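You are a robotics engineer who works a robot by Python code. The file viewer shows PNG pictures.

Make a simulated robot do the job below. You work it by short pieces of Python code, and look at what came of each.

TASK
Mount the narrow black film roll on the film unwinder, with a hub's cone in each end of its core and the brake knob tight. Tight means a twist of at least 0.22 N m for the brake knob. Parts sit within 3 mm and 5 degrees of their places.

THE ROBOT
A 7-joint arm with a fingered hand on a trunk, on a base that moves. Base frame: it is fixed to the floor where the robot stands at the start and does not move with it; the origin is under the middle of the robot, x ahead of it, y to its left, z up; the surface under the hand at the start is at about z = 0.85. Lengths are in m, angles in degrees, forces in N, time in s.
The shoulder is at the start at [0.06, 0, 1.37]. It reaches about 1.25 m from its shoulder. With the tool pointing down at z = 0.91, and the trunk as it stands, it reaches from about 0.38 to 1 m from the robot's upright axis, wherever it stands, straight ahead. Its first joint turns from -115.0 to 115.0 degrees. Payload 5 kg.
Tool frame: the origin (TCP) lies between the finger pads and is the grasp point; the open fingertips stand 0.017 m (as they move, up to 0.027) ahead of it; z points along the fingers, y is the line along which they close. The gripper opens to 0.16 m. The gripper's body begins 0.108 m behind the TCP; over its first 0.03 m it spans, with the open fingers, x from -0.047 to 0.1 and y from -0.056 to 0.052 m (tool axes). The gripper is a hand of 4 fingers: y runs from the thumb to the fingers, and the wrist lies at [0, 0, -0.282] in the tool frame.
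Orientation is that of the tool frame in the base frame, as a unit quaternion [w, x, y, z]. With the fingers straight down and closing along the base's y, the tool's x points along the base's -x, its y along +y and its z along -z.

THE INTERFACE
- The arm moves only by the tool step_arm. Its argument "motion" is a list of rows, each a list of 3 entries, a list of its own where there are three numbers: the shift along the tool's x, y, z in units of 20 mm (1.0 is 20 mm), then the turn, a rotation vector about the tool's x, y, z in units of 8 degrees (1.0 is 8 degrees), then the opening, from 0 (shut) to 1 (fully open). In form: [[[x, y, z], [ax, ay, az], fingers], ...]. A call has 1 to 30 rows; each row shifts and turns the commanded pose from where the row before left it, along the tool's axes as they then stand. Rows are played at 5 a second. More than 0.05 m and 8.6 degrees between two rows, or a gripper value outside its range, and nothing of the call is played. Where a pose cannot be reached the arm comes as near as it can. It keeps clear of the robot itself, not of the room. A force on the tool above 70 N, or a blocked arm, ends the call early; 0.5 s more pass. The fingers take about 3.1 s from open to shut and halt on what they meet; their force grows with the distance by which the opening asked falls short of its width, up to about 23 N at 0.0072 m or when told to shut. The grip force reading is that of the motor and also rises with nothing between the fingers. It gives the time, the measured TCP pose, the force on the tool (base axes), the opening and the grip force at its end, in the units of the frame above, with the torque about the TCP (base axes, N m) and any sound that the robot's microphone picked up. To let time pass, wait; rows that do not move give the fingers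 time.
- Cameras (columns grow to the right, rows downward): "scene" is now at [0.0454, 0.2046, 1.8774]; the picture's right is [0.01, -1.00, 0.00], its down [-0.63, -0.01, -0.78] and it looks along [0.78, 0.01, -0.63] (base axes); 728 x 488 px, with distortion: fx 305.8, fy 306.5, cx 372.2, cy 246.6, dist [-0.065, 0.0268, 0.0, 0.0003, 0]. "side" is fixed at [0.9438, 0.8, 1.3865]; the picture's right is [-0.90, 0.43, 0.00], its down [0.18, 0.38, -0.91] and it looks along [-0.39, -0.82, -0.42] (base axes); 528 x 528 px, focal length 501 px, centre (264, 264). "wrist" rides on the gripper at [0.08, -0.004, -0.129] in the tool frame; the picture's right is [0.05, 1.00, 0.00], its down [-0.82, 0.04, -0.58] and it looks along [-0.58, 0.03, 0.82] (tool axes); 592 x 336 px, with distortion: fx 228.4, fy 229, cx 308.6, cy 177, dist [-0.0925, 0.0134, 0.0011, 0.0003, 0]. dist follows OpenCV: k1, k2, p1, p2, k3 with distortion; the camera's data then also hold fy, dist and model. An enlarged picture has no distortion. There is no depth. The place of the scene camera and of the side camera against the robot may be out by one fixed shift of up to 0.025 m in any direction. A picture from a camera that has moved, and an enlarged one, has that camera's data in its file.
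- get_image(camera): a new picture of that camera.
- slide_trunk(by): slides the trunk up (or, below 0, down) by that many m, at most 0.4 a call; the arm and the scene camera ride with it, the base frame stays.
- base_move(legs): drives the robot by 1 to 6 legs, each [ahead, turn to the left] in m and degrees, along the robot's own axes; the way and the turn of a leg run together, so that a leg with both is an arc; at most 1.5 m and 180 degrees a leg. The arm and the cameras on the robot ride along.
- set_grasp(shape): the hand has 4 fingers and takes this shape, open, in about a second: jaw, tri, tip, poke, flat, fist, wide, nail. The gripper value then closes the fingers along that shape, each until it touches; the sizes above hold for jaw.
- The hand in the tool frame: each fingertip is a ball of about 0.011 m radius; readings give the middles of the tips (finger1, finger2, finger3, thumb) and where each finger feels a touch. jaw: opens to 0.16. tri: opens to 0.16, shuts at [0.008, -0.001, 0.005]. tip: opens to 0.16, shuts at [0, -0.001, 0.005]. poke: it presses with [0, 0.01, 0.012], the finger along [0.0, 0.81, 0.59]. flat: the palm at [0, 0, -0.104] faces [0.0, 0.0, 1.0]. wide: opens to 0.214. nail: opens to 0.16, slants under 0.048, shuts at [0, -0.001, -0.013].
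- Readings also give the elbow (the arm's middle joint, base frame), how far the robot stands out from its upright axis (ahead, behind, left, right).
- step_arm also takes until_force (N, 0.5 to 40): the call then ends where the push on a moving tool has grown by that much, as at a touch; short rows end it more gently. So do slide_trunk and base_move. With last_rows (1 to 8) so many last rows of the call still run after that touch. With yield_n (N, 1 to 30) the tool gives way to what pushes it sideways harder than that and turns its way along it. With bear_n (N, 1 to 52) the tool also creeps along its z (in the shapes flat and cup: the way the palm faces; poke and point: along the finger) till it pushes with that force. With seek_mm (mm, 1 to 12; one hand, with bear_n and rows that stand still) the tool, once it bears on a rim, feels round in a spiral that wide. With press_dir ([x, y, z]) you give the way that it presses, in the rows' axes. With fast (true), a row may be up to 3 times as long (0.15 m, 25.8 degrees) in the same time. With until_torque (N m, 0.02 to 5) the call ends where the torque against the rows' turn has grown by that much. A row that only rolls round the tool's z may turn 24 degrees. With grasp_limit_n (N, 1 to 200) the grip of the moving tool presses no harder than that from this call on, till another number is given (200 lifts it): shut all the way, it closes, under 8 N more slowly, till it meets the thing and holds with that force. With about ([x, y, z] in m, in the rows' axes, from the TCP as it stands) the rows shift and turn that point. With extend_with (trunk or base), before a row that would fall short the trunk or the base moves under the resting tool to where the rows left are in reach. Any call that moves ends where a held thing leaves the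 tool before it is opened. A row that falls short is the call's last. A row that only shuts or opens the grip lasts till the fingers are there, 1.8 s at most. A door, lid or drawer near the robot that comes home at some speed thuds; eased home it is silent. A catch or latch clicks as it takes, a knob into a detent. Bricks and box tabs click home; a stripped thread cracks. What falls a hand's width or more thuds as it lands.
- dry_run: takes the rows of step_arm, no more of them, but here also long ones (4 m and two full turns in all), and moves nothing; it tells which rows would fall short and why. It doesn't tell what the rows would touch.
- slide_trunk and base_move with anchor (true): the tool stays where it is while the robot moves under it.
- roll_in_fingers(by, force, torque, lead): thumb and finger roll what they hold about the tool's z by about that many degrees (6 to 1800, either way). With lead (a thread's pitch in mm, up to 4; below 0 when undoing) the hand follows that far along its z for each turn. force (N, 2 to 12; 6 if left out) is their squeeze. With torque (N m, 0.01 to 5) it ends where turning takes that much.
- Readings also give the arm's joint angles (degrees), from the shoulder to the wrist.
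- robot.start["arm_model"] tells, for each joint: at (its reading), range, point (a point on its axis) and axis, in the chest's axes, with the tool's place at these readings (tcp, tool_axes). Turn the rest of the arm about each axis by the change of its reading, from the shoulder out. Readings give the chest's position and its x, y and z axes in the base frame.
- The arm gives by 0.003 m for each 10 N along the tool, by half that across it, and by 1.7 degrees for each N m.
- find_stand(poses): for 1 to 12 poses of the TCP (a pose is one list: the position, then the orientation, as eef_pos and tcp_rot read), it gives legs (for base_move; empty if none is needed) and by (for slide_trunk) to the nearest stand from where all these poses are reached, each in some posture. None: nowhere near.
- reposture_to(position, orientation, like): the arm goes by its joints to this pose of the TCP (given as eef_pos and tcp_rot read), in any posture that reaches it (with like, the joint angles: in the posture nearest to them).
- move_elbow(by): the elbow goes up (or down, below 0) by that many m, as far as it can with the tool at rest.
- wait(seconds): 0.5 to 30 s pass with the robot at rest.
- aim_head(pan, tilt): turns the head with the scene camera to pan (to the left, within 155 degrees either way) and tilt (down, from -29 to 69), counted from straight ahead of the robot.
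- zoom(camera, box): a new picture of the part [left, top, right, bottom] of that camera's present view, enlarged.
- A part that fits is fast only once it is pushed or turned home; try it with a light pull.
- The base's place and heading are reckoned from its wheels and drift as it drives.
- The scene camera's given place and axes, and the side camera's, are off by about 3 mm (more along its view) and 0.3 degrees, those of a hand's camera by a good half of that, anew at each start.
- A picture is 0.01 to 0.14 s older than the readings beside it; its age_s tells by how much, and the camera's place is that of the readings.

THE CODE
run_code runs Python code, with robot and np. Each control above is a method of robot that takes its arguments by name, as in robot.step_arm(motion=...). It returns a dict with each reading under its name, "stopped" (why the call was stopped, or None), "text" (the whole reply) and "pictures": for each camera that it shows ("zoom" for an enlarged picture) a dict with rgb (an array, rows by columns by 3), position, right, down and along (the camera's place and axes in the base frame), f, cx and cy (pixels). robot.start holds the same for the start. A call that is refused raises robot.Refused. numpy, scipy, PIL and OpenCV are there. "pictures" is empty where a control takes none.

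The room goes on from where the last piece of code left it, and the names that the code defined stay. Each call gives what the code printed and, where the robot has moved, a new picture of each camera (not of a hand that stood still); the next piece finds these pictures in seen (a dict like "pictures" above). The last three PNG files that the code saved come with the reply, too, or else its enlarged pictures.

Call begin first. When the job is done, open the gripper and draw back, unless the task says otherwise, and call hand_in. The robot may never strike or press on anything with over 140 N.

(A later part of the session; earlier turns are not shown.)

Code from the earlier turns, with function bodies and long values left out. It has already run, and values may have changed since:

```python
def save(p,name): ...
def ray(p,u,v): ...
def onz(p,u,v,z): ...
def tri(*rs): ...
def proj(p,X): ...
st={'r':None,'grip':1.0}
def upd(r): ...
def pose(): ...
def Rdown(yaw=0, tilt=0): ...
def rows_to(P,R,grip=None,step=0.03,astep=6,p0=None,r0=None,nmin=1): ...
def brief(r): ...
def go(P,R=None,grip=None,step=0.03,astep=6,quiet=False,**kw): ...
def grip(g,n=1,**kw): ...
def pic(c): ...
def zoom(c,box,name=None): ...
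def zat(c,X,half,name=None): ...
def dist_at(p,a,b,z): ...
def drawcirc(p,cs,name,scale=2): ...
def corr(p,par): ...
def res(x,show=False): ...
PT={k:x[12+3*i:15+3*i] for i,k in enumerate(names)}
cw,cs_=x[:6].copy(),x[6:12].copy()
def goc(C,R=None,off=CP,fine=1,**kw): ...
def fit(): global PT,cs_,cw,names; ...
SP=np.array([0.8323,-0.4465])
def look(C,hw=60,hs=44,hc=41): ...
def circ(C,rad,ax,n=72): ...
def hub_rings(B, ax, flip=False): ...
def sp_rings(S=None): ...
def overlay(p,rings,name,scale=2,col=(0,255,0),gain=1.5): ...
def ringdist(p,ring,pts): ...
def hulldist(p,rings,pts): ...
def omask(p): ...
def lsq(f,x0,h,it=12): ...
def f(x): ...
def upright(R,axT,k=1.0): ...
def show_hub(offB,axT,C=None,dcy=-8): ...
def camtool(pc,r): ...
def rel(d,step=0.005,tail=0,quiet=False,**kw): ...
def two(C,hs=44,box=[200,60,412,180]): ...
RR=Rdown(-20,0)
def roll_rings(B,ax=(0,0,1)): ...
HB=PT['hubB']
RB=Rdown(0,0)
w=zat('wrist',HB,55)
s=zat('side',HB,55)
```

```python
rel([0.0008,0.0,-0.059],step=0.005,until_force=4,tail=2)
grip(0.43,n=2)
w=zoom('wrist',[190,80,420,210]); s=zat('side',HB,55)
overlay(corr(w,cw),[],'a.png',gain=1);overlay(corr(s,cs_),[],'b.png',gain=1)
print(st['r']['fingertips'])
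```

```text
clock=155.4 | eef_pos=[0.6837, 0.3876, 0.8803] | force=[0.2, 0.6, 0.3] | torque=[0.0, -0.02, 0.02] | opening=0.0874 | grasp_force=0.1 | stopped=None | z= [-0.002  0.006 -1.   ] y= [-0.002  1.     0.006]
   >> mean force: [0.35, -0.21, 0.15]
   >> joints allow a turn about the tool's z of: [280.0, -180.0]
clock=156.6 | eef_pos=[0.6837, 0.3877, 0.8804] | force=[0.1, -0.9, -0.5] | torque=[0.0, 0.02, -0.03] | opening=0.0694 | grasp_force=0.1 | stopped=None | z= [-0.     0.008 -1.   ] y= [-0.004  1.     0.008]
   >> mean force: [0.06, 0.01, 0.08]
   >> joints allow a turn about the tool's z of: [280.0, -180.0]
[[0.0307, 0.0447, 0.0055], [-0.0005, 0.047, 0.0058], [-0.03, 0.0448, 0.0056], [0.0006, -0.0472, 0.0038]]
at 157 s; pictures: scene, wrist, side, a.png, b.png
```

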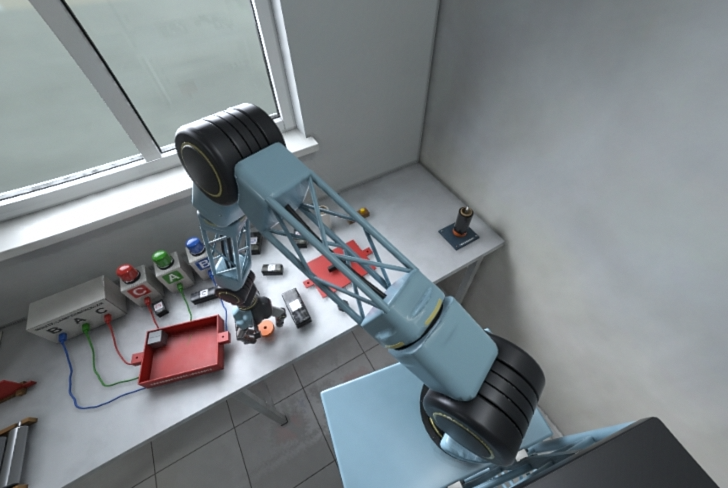

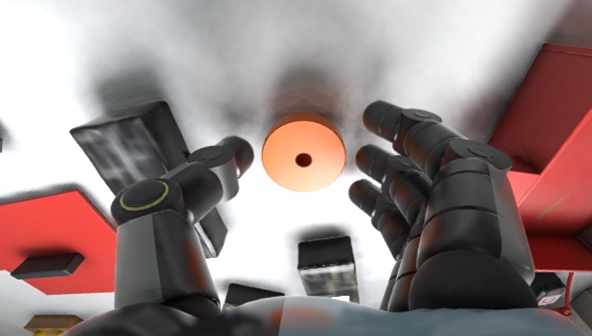

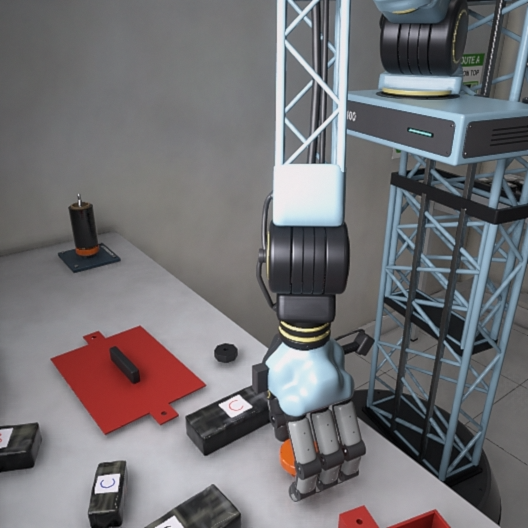

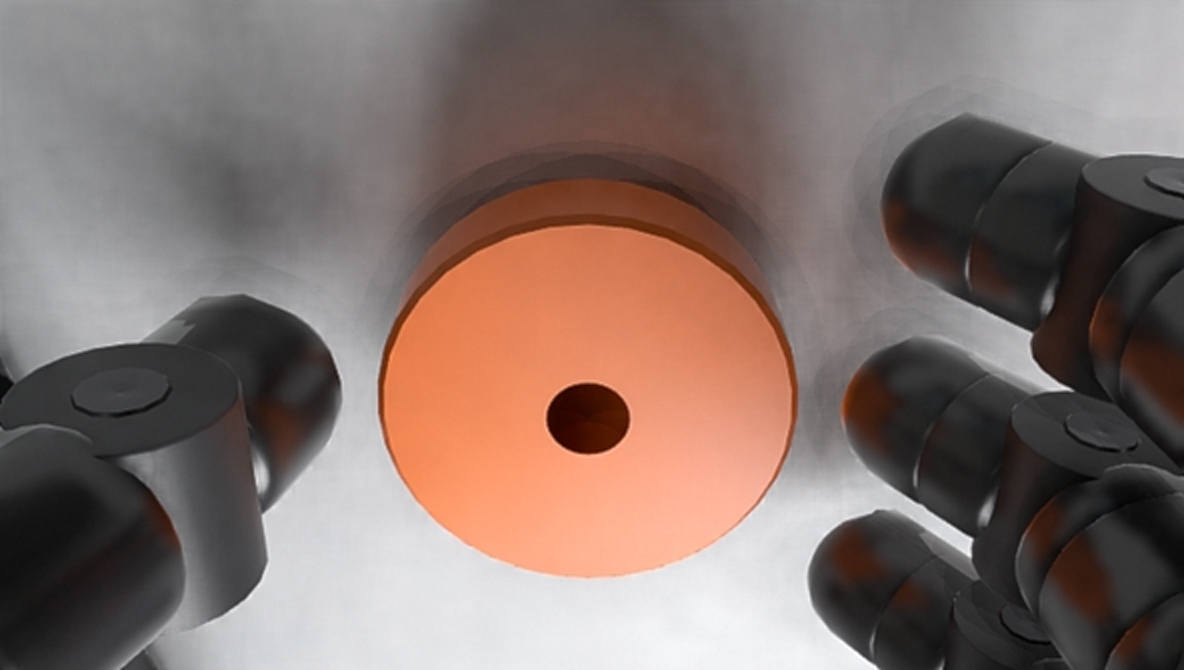

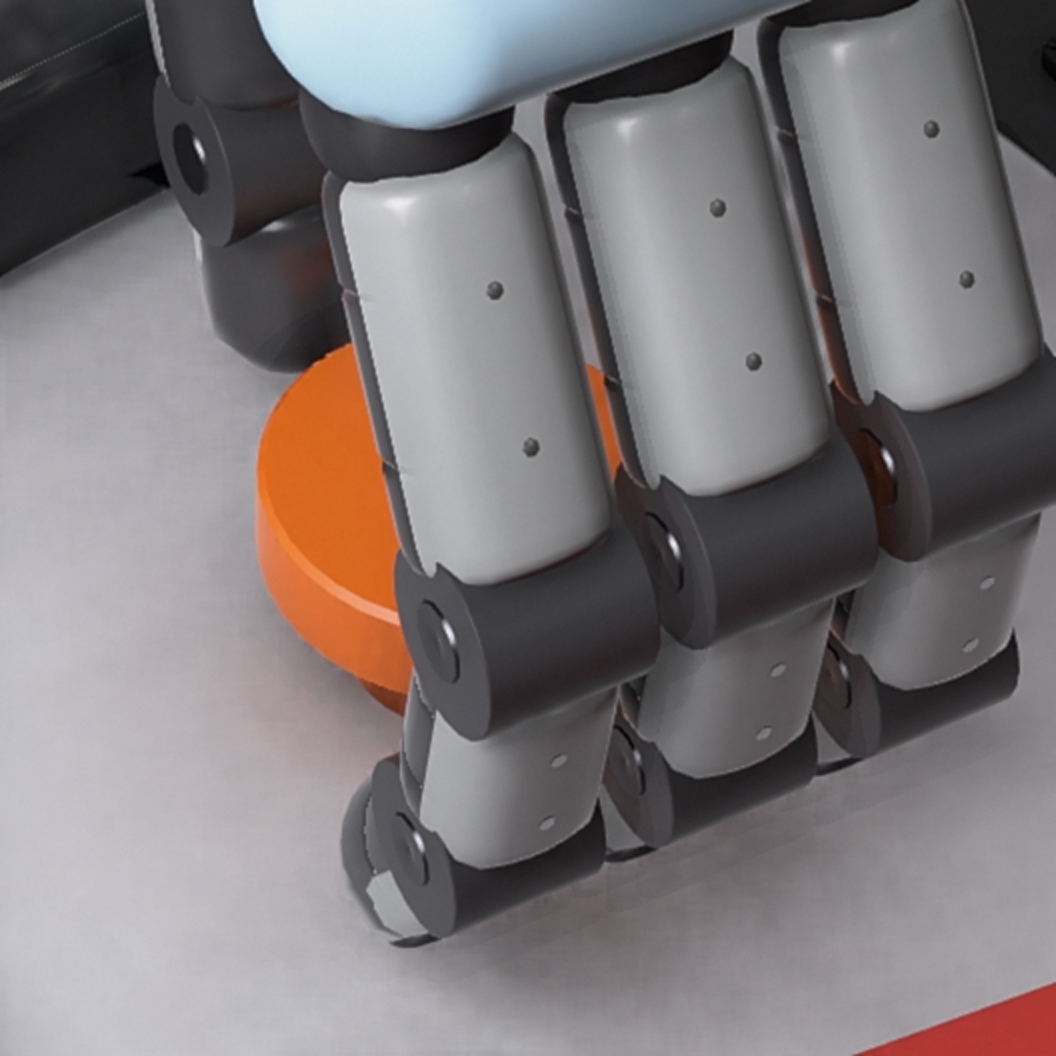

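```python
rel([-0.0012,0,0.0003],tail=1)
r=grip(0.0,n=5,grasp_limit_n=18); print(r['fingertips'])
rel([0,0,0.04],step=0.006,tail=2)
w=zoom('wrist',[190,80,420,210]); s=zat('side',HB+[0,0,0.03],55)
overlay(corr(w,cw),[],'a.png',gain=1);overlay(corr(s,cs_),[],'b.png',gain=1)
print(st['r']['fingertips'])
```

```text
clock=157.3 | eef_pos=[0.6818, 0.3881, 0.8805] | force=[0.4, 0.7, 0.7] | torque=[-0.02, 0.05, 0.01] | opening=0.0694 | grasp_force=0.0 | stopped=None | z= [-0.     0.008 -1.   ] y= [-0.004  1.     0.008]
   >> joints allow a turn about the tool's z of: [280.0, -180.0]
clock=159.4 | eef_pos=[0.6819, 0.3885, 0.8802] | force=[0.1, 0.0, 1.5] | torque=[0.01, 0.01, 0.0] | opening=0.0406 | grasp_force=6.7 | stopped=None | z= [-0.     0.008 -1.   ] y= [-0.004  1.     0.008]
   >> mean force: [-0.03, -0.2, 0.07]
   >> touch: [[0.0207, 0.015, 0.0069], -, [-0.0234, 0.0126, 0.0064], [0.0008, -0.0288, 0.0051]]
   >> joints allow a turn about the tool's z of: [280.0, -180.0]
[[0.0296, 0.0186, 0.0065], [0.0001, 0.0369, 0.0059], [-0.0295, 0.0188, 0.0067], [0.0001, -0.0407, 0.0051]]
clock=161.3 | eef_pos=[0.6802, 0.3884, 0.9199] | force=[-0.5, 0.6, -0.7] | torque=[-0.04, 0.02, 0.01] | opening=0.0396 | grasp_force=18.3 | stopped=None | z= [-0.     0.008 -1.   ] y= [-0.004  1.     0.008]
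   >> mean force: [-0.24, -0.12, -0.51]
   >> touch: [[0.023, 0.0146, 0.005], [-0.001, 0.0263, 0.0053], [-0.0244, 0.0134, 0.0062], [0.0005, -0.0284, 0.0037]]
   >> joints allow a turn about the tool's z of: [280.0, -180.0]
[[0.0301, 0.0165, 0.005], [0.0001, 0.0351, 0.0068], [-0.0292, 0.0183, 0.0058], [-0.0007, -0.0378, 0.0024]]
at 161 s; pictures: scene, wrist, side, a.png, b.png
```

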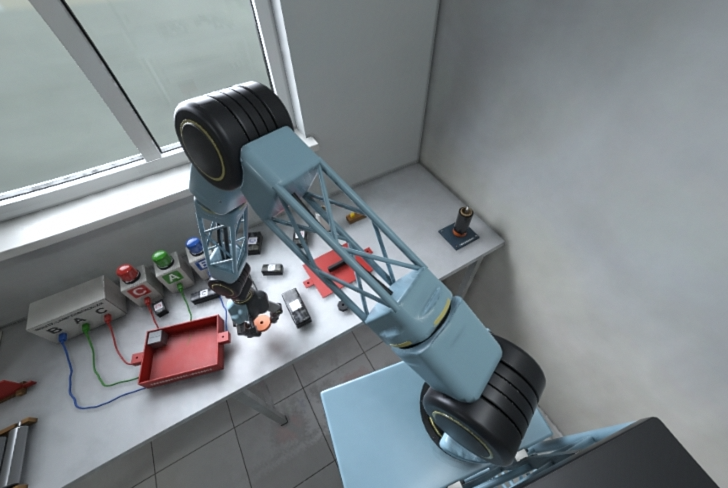

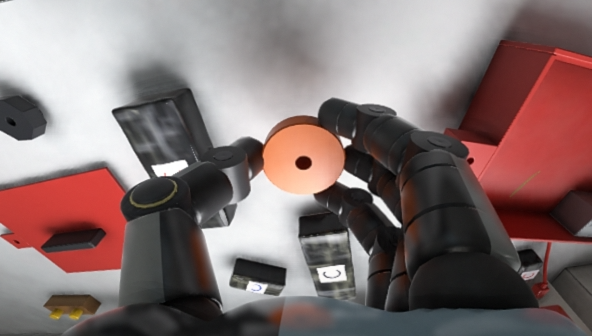

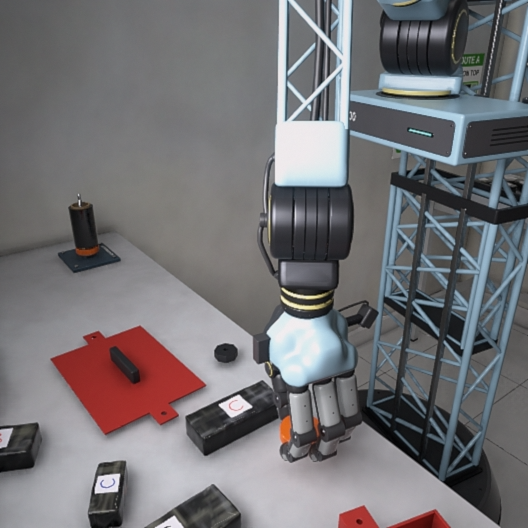

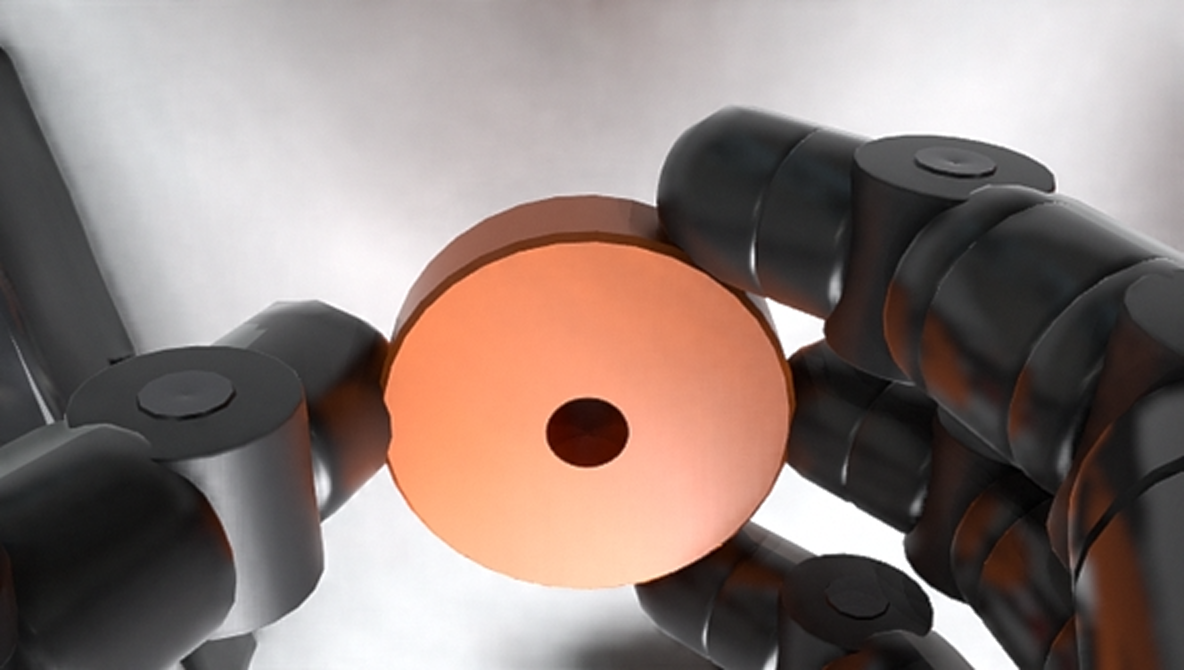

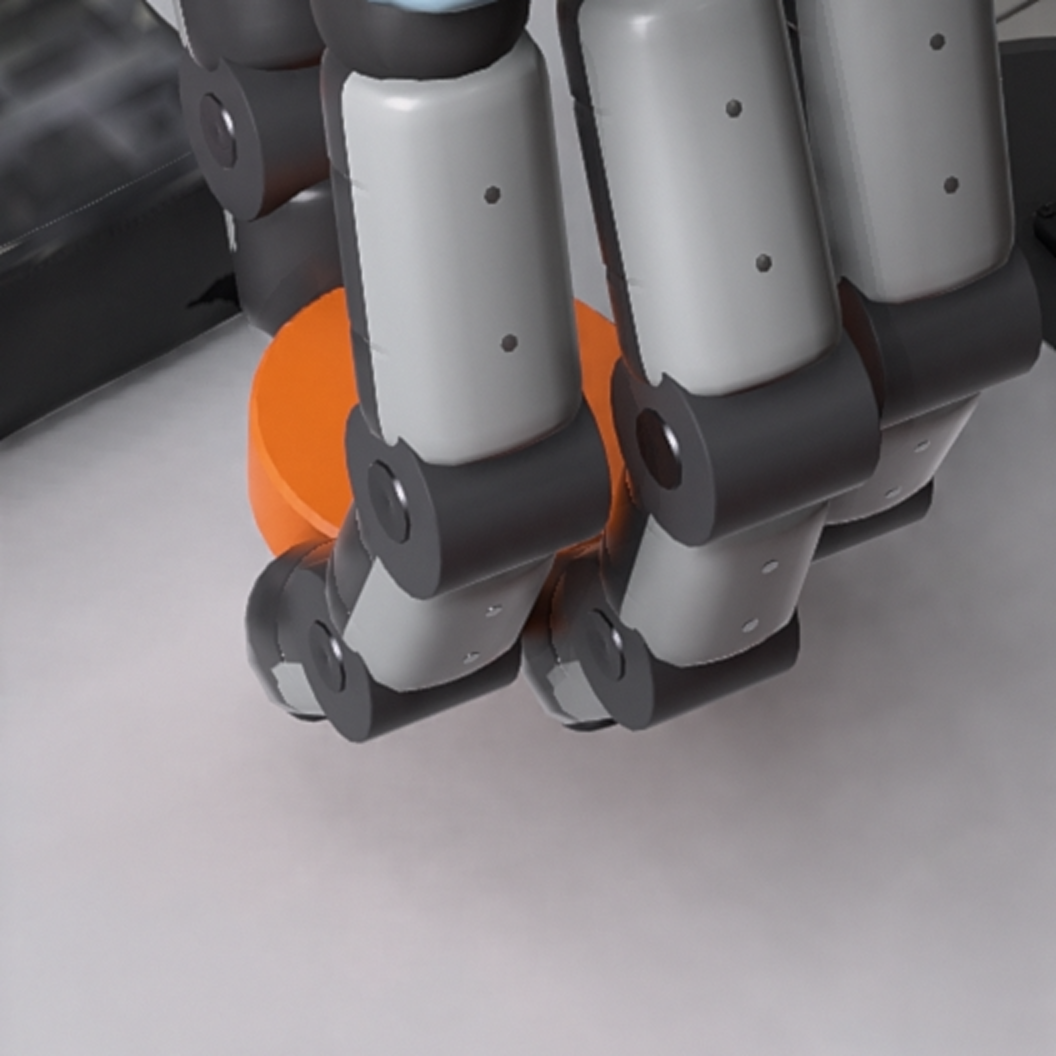

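```python
rel([0,0,0.18],step=0.02,quiet=True)
offH=np.array([0,-0.001,0.030])
goc([0.76,-0.1,1.07],Rdown(-10,0),off=offH,fine=0,step=0.025,quiet=True)
goc([SP[0],SP[1],1.07],RR,off=offH,fine=0,step=0.02,quiet=True)
goc([SP[0],SP[1],1.036],RR,off=offH,fine=0,step=0.006)
upd(robot.wait(seconds=0.7))
def three(Cz,box=[190,80,420,210],rings=[]):
    w=zoom('wrist',box); s=zat('side',[SP[0],SP[1],Cz],44); c=zat('scene',[SP[0],SP[1],Cz],41)
    overlay(corr(w,cw),rings,'a.png');overlay(corr(s,cs_),rings,'b.png'); overlay(c,[],'c.png')
    return w,s,c
p,R=pose();B=p+R.apply([0,-0.001,-0.002])
w,s,c=three(1.03,rings=hub_rings(B,[0,0,-1])+sp_rings()[:4])
```

```text
clock=173.9 | eef_pos=[0.8328, -0.4466, 1.0647] | force=[0.1, 0.3, -1.0] | torque=[-0.03, 0.01, 0.0] | opening=0.0391 | grasp_force=17.6 | stopped=None | z= [ 0.0023  0.0016 -1.    ] y= [0.3408 0.9401 0.0023]
   >> touch: [[0.0234, 0.0133, 0.0056], [-0.0006, 0.0249, 0.005], [-0.024, 0.0129, 0.0059], [0.0014, -0.0294, 0.0039]]
   >> joints allow a turn about the tool's z of: [320.0, -100.0]
   centre [ 0.8325 -0.4475  1.0347]
at 175 s; pictures: scene, wrist, side, a.png, b.png, c.png
```

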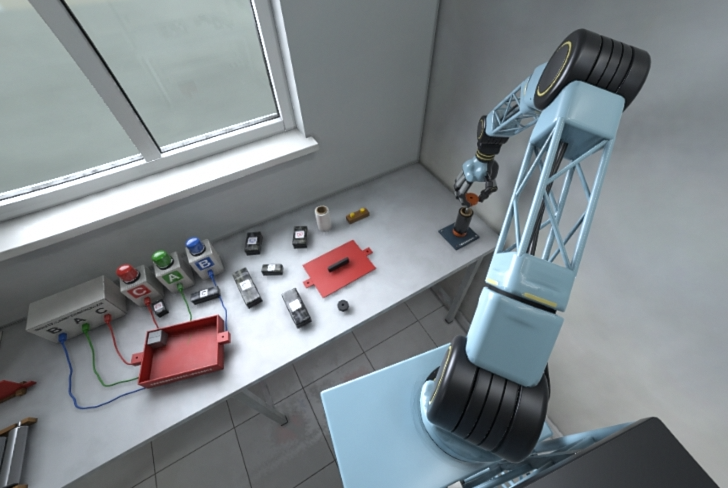

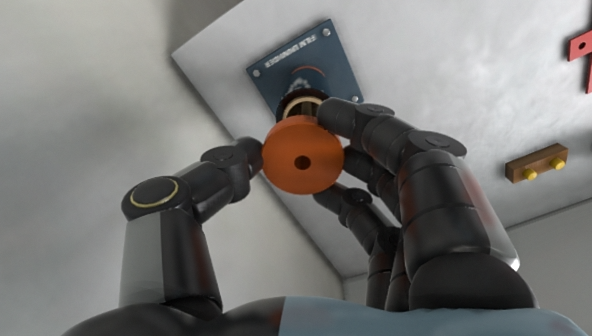

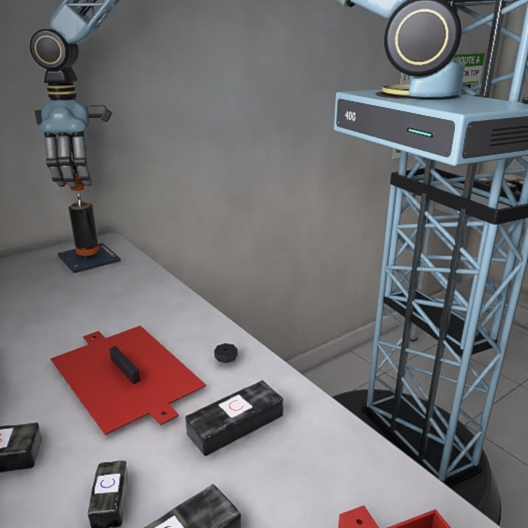

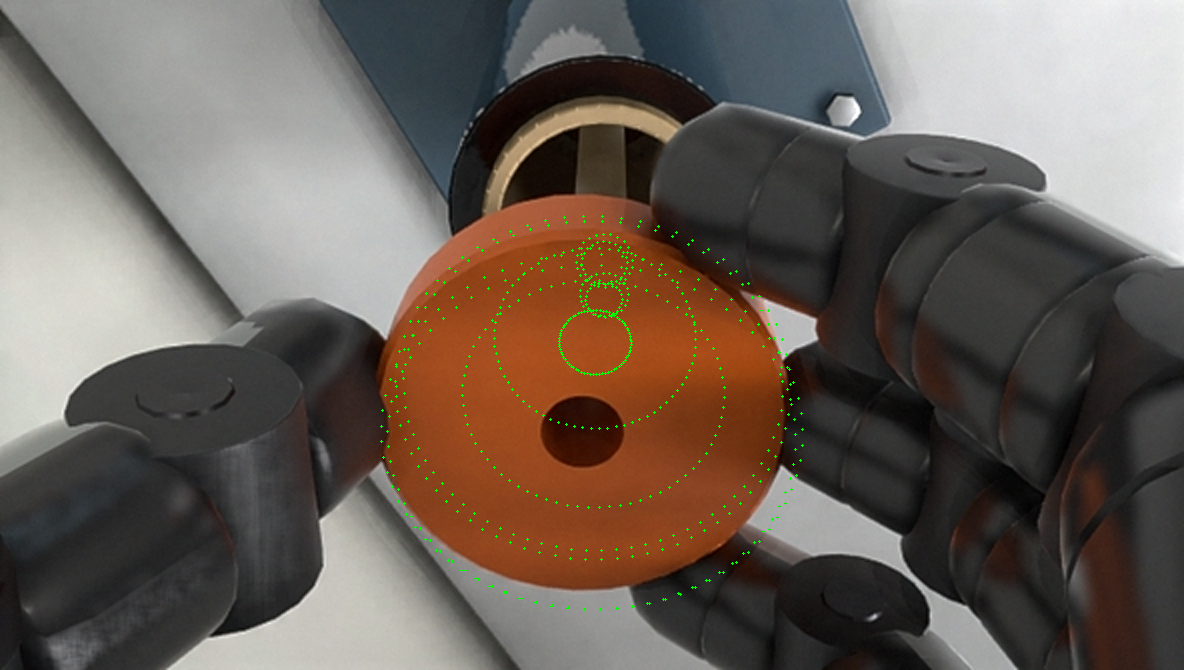

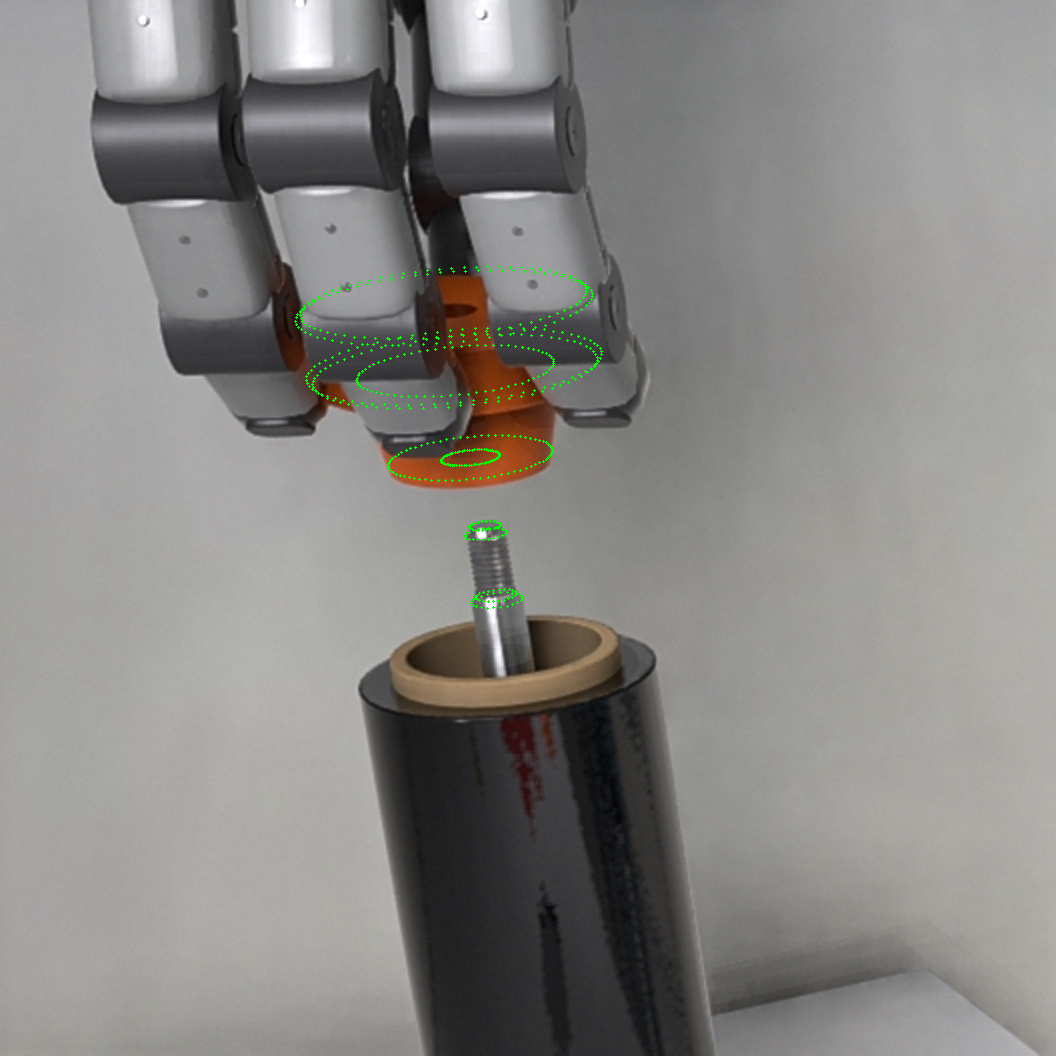

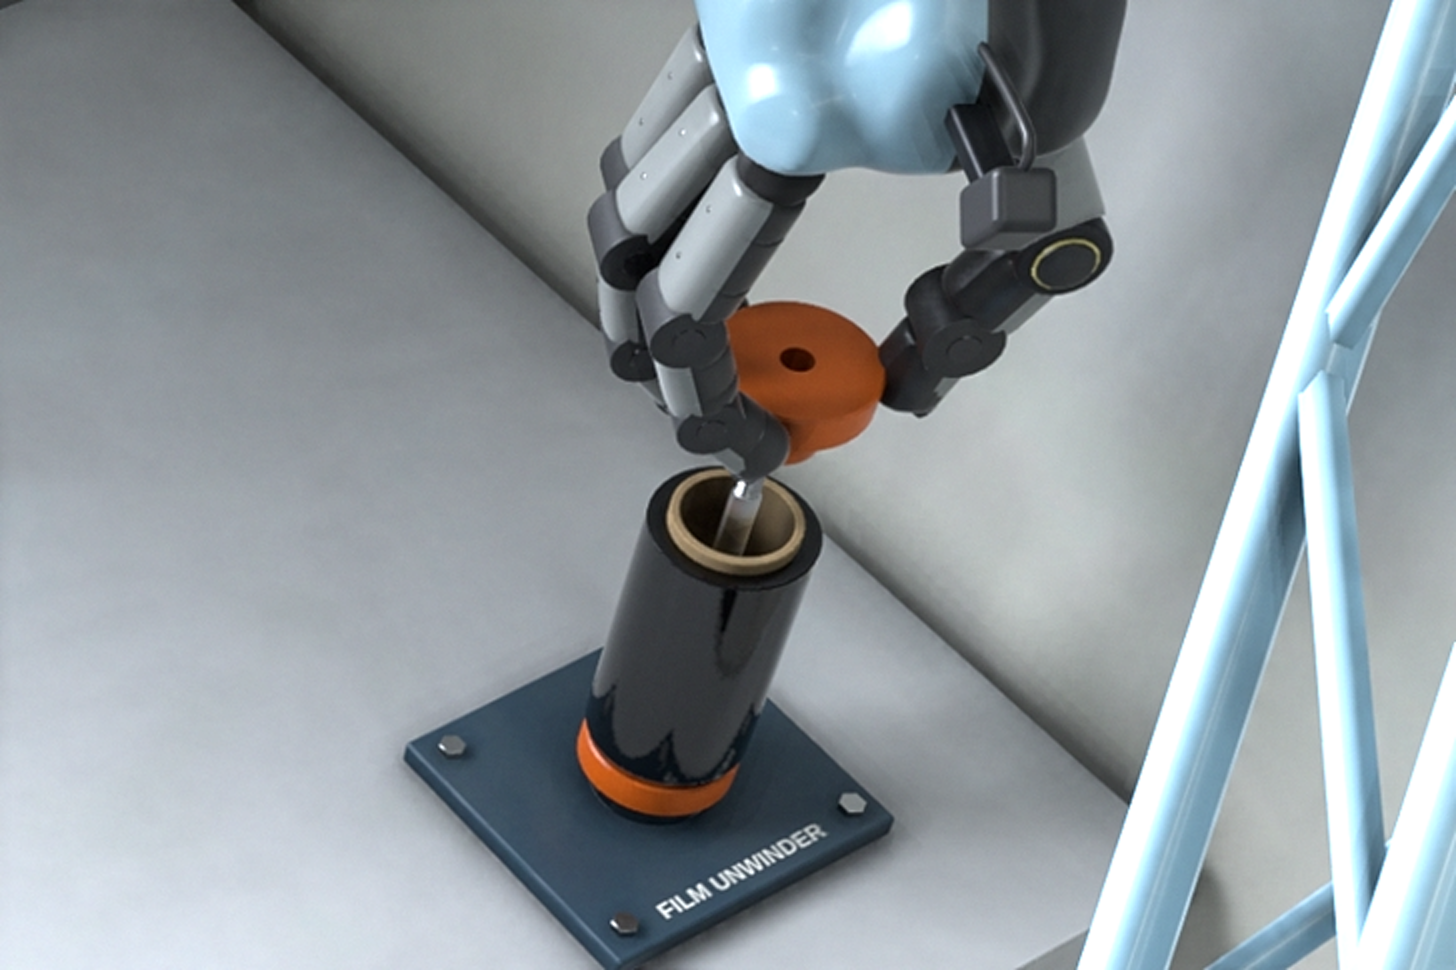

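```python
W=corr(w,cw);Sd=corr(s,cs_)
def sh(p,du,dv):
    q=dict(p);q['cx']=p['cx']+du;q['cy']=p['cy']+dv;return q
def linedist(p,A,B_,pts):
    a,b=proj(p,np.array([A,B_]));d=(b-a)/np.linalg.norm(b-a)
    return [float(d[0]*(q[1]-a[1])-d[1]*(q[0]-a[0])) for q in np.array(pts)]
H=lambda *a:np.array(a,float)/2
core=lambda r,z=0.9945:circ([SP[0],SP[1],z],r,[0,0,1])
def f(x):
    rg=hub_rings(x[:3],[x[3],x[4],-1]); top=x[:3]
    Wq=sh(W,x[5],x[6]);Cq=sh(c,x[7],x[8])
    o=list(proj(Wq,top)[0]-H(582.5,431.5))+hulldist(Wq,rg[:4],H((585,589),(382,410),(784,410),(585,194),(440,250)))+ringdist(Wq,rg[0],H((585,240)))
    o+=linedist(Wq,[*SP,0.9],[*SP,1.0],H((601.5,150),(601,190)))+ringdist(Wq,core(0.019),H((600,125)))+ringdist(Wq,core(0.0288,0.9895),H((600,56),(448,215)))
    o+=list(proj(Sd,top)[0]-H(447,311))+hulldist(Sd,rg[4:6],H((380,448),(555,430),(465,488),(410,484),(530,477)))+hulldist(Sd,rg[:4],H((500,412),(460,276)))
    o+=list(proj(Cq,top)[0]-H(797.5,359.5))+hulldist(Cq,rg[:4],H((885,385),(790,301),(815,450)))
    o+=list(proj(Cq,[*SP,0.9945])[0]-H(736,517))+linedist(Cq,[*SP,0.9],[*SP,1.0],H((746,492),(731,548)))
    return np.array(o)
d0=H(736,517)-proj(c,[*SP,0.9945])[0]
x,e=lsq(f,np.r_[B,0,0,0,0,d0],[2e-4]*3+[4e-3]*2+[0.5]*4);print(x,e);print(f(x))
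ax=np.array([x[3],x[4],-1]);ax/=np.linalg.norm(ax)
print('bottom',x[:3]+0.032*ax,'top',x[:3],SP,'tilt deg',np.degrees(x[3:5]))
rg=hub_rings(x[:3],ax)+sp_rings()[:4]+[core(0.019),core(0.022)]
overlay(sh(W,x[5],x[6]),rg,'a.png');overlay(Sd,rg,'b.png');overlay(sh(c,x[7],x[8]),rg,'c.png')
```

```text
[  0.832   -0.4485   1.0646   0.0214  -0.0094  -1.9396  -6.0324  23.2203
 -26.4918] 1.124723003285376
[-0.0384  0.025  -0.1291  4.059   3.3088 -0.584   0.2888 -0.2668  0.1613
  0.0937  1.3284 -0.3073  0.0022  0.8135 -0.1649  0.0177 -0.3448  0.2036
  0.6338  0.0647 -0.3073  0.0903 -0.2946  0.358  -0.3245  0.009   0.934
  1.7437 -1.3376 -0.4659  1.3361]
bottom [ 0.8327 -0.4488  1.0326] top [ 0.832  -0.4485  1.0646] [ 0.8323 -0.4465] tilt deg [ 1.2254 -0.537 ]
at 175 s; pictures: a.png, b.png, c.png
```

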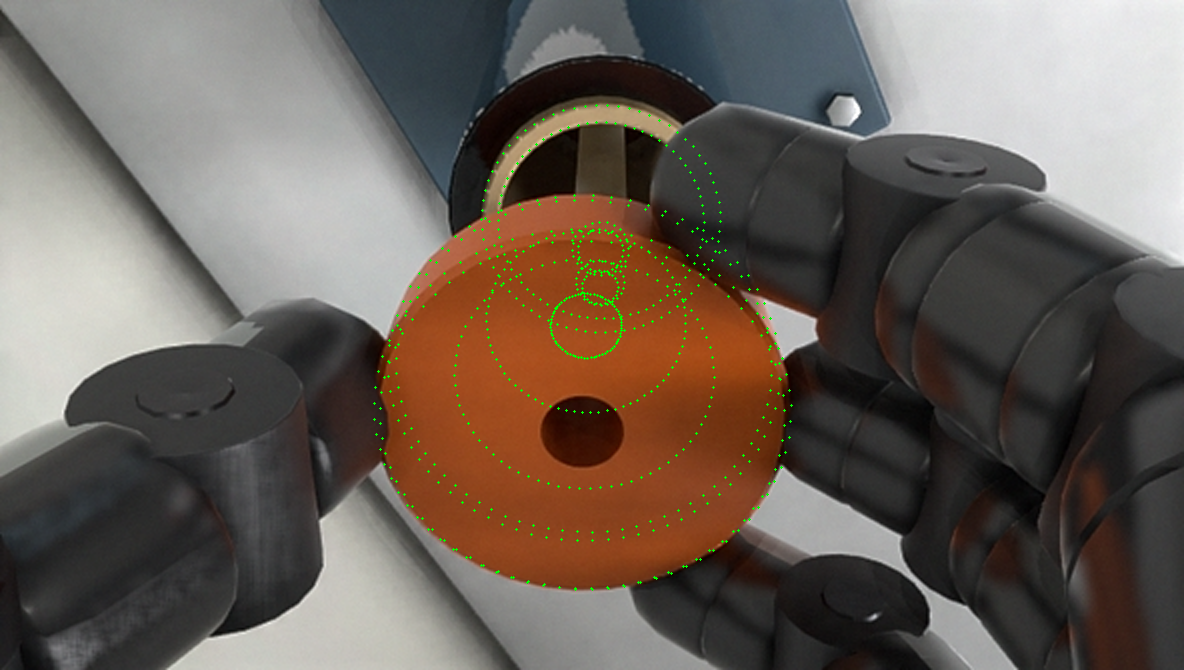

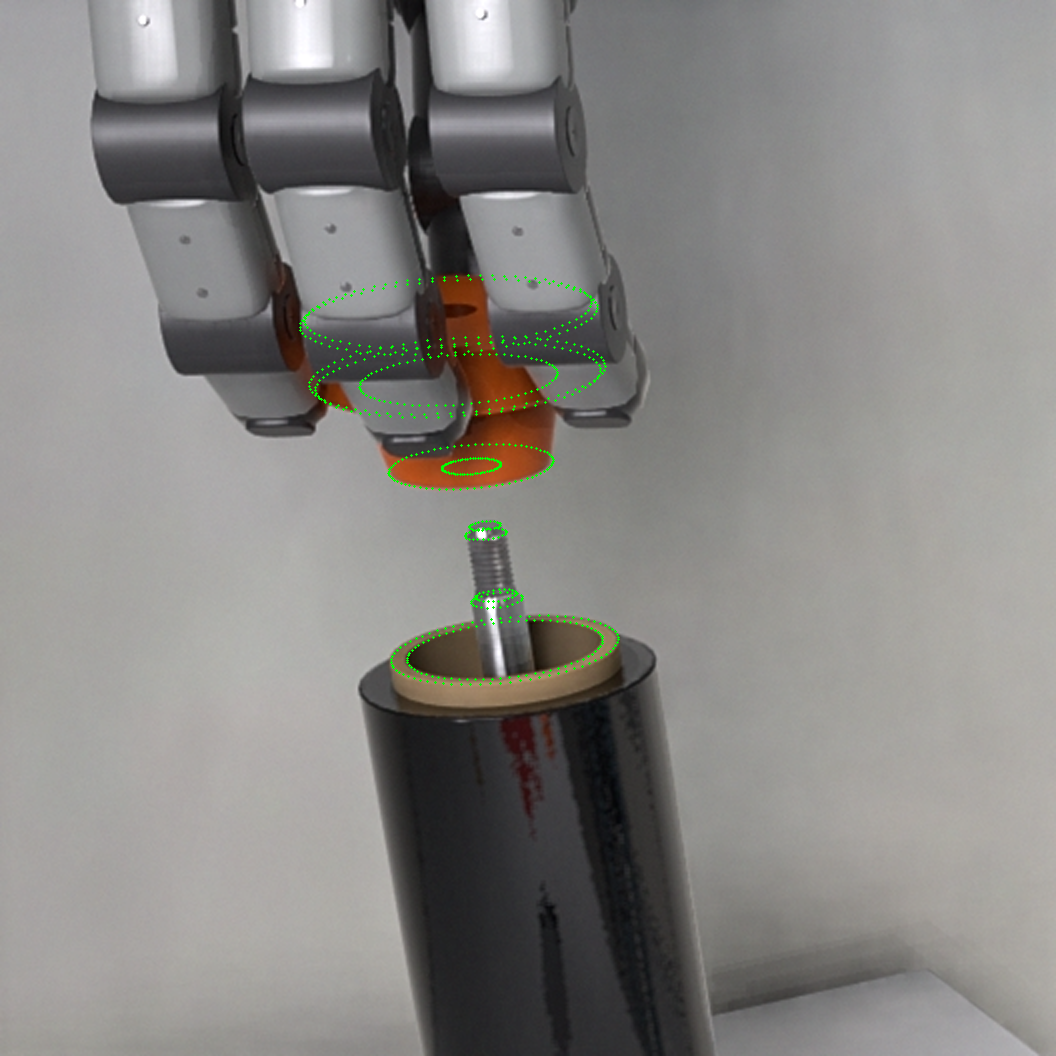

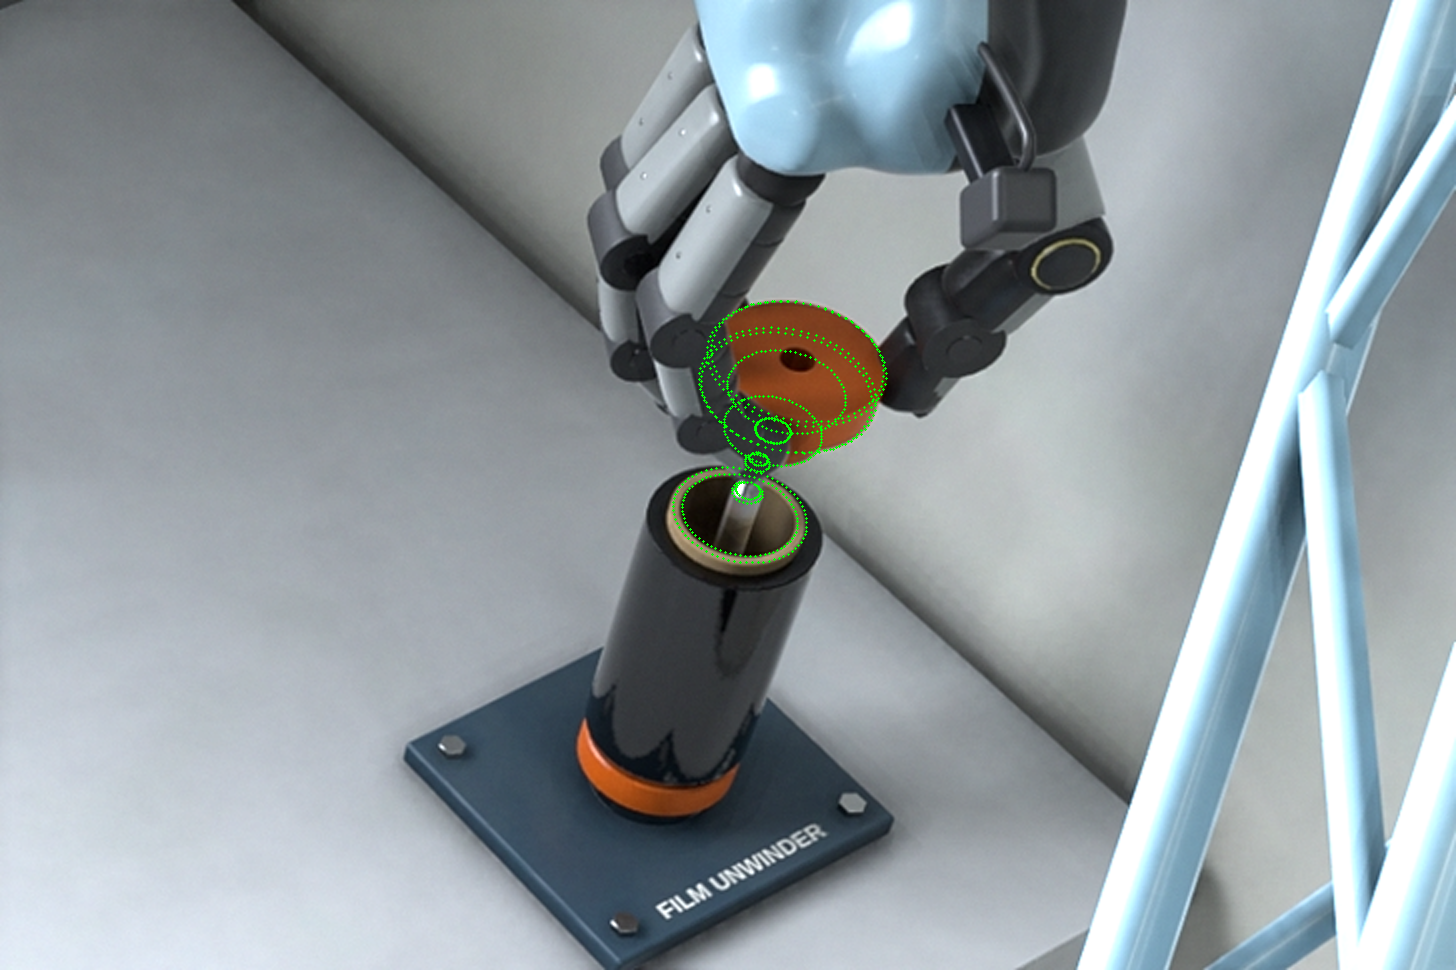

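```python
rel([-0.0004,0.0022,-0.004],tail=2)
r=rel([0,0,-0.058],step=0.002,until_force=4)
w,s,c=three(1.02)
```

```text
clock=175.3 | eef_pos=[0.8323, -0.445, 1.0585] | force=[0.1, 0.2, -0.6] | torque=[0.02, 0.03, -0.03] | opening=0.0391 | grasp_force=18.1 | stopped=None | z= [ 0.0023  0.0016 -1.    ] y= [0.3408 0.9401 0.0023]
   >> mean force: [-0.03, -0.31, -0.87]
   >> touch: [[0.0221, 0.0133, 0.0054], [-0.0003, 0.0262, 0.0047], [-0.0239, 0.012, 0.006], [0.0013, -0.0299, 0.0044]]
   >> joints allow a turn about the tool's z of: [320.0, -100.0]
clock=181.4 | eef_pos=[0.8332, -0.4443, 1.0089] | force=[-0.1, -0.2, 1.7] | torque=[0.02, 0.03, -0.01] | opening=0.0391 | grasp_force=18.1 | stopped=stopped in row 28: the force on the tool changed by as much as was asked; the commanded pose now lies on the row's line, as far along as the tool got | z= [ 0.0023  0.0016 -1.    ] y= [0.3408 0.9401 0.0023]
   >> touch: [[0.0231, 0.013, 0.0056], [-0.0003, 0.0262, 0.0052], [-0.0242, 0.0131, 0.0053], [-0.0001, -0.0281, 0.0044]]
   >> joints allow a turn about the tool's z of: [320.0, -100.0]
   >> stopped in row 28: the force on the tool changed by as much as was asked; the commanded pose now lies on the row's line, as far along as the tool got
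at 181 s; pictures: scene, wrist, side, a.png, b.png, c.png
```

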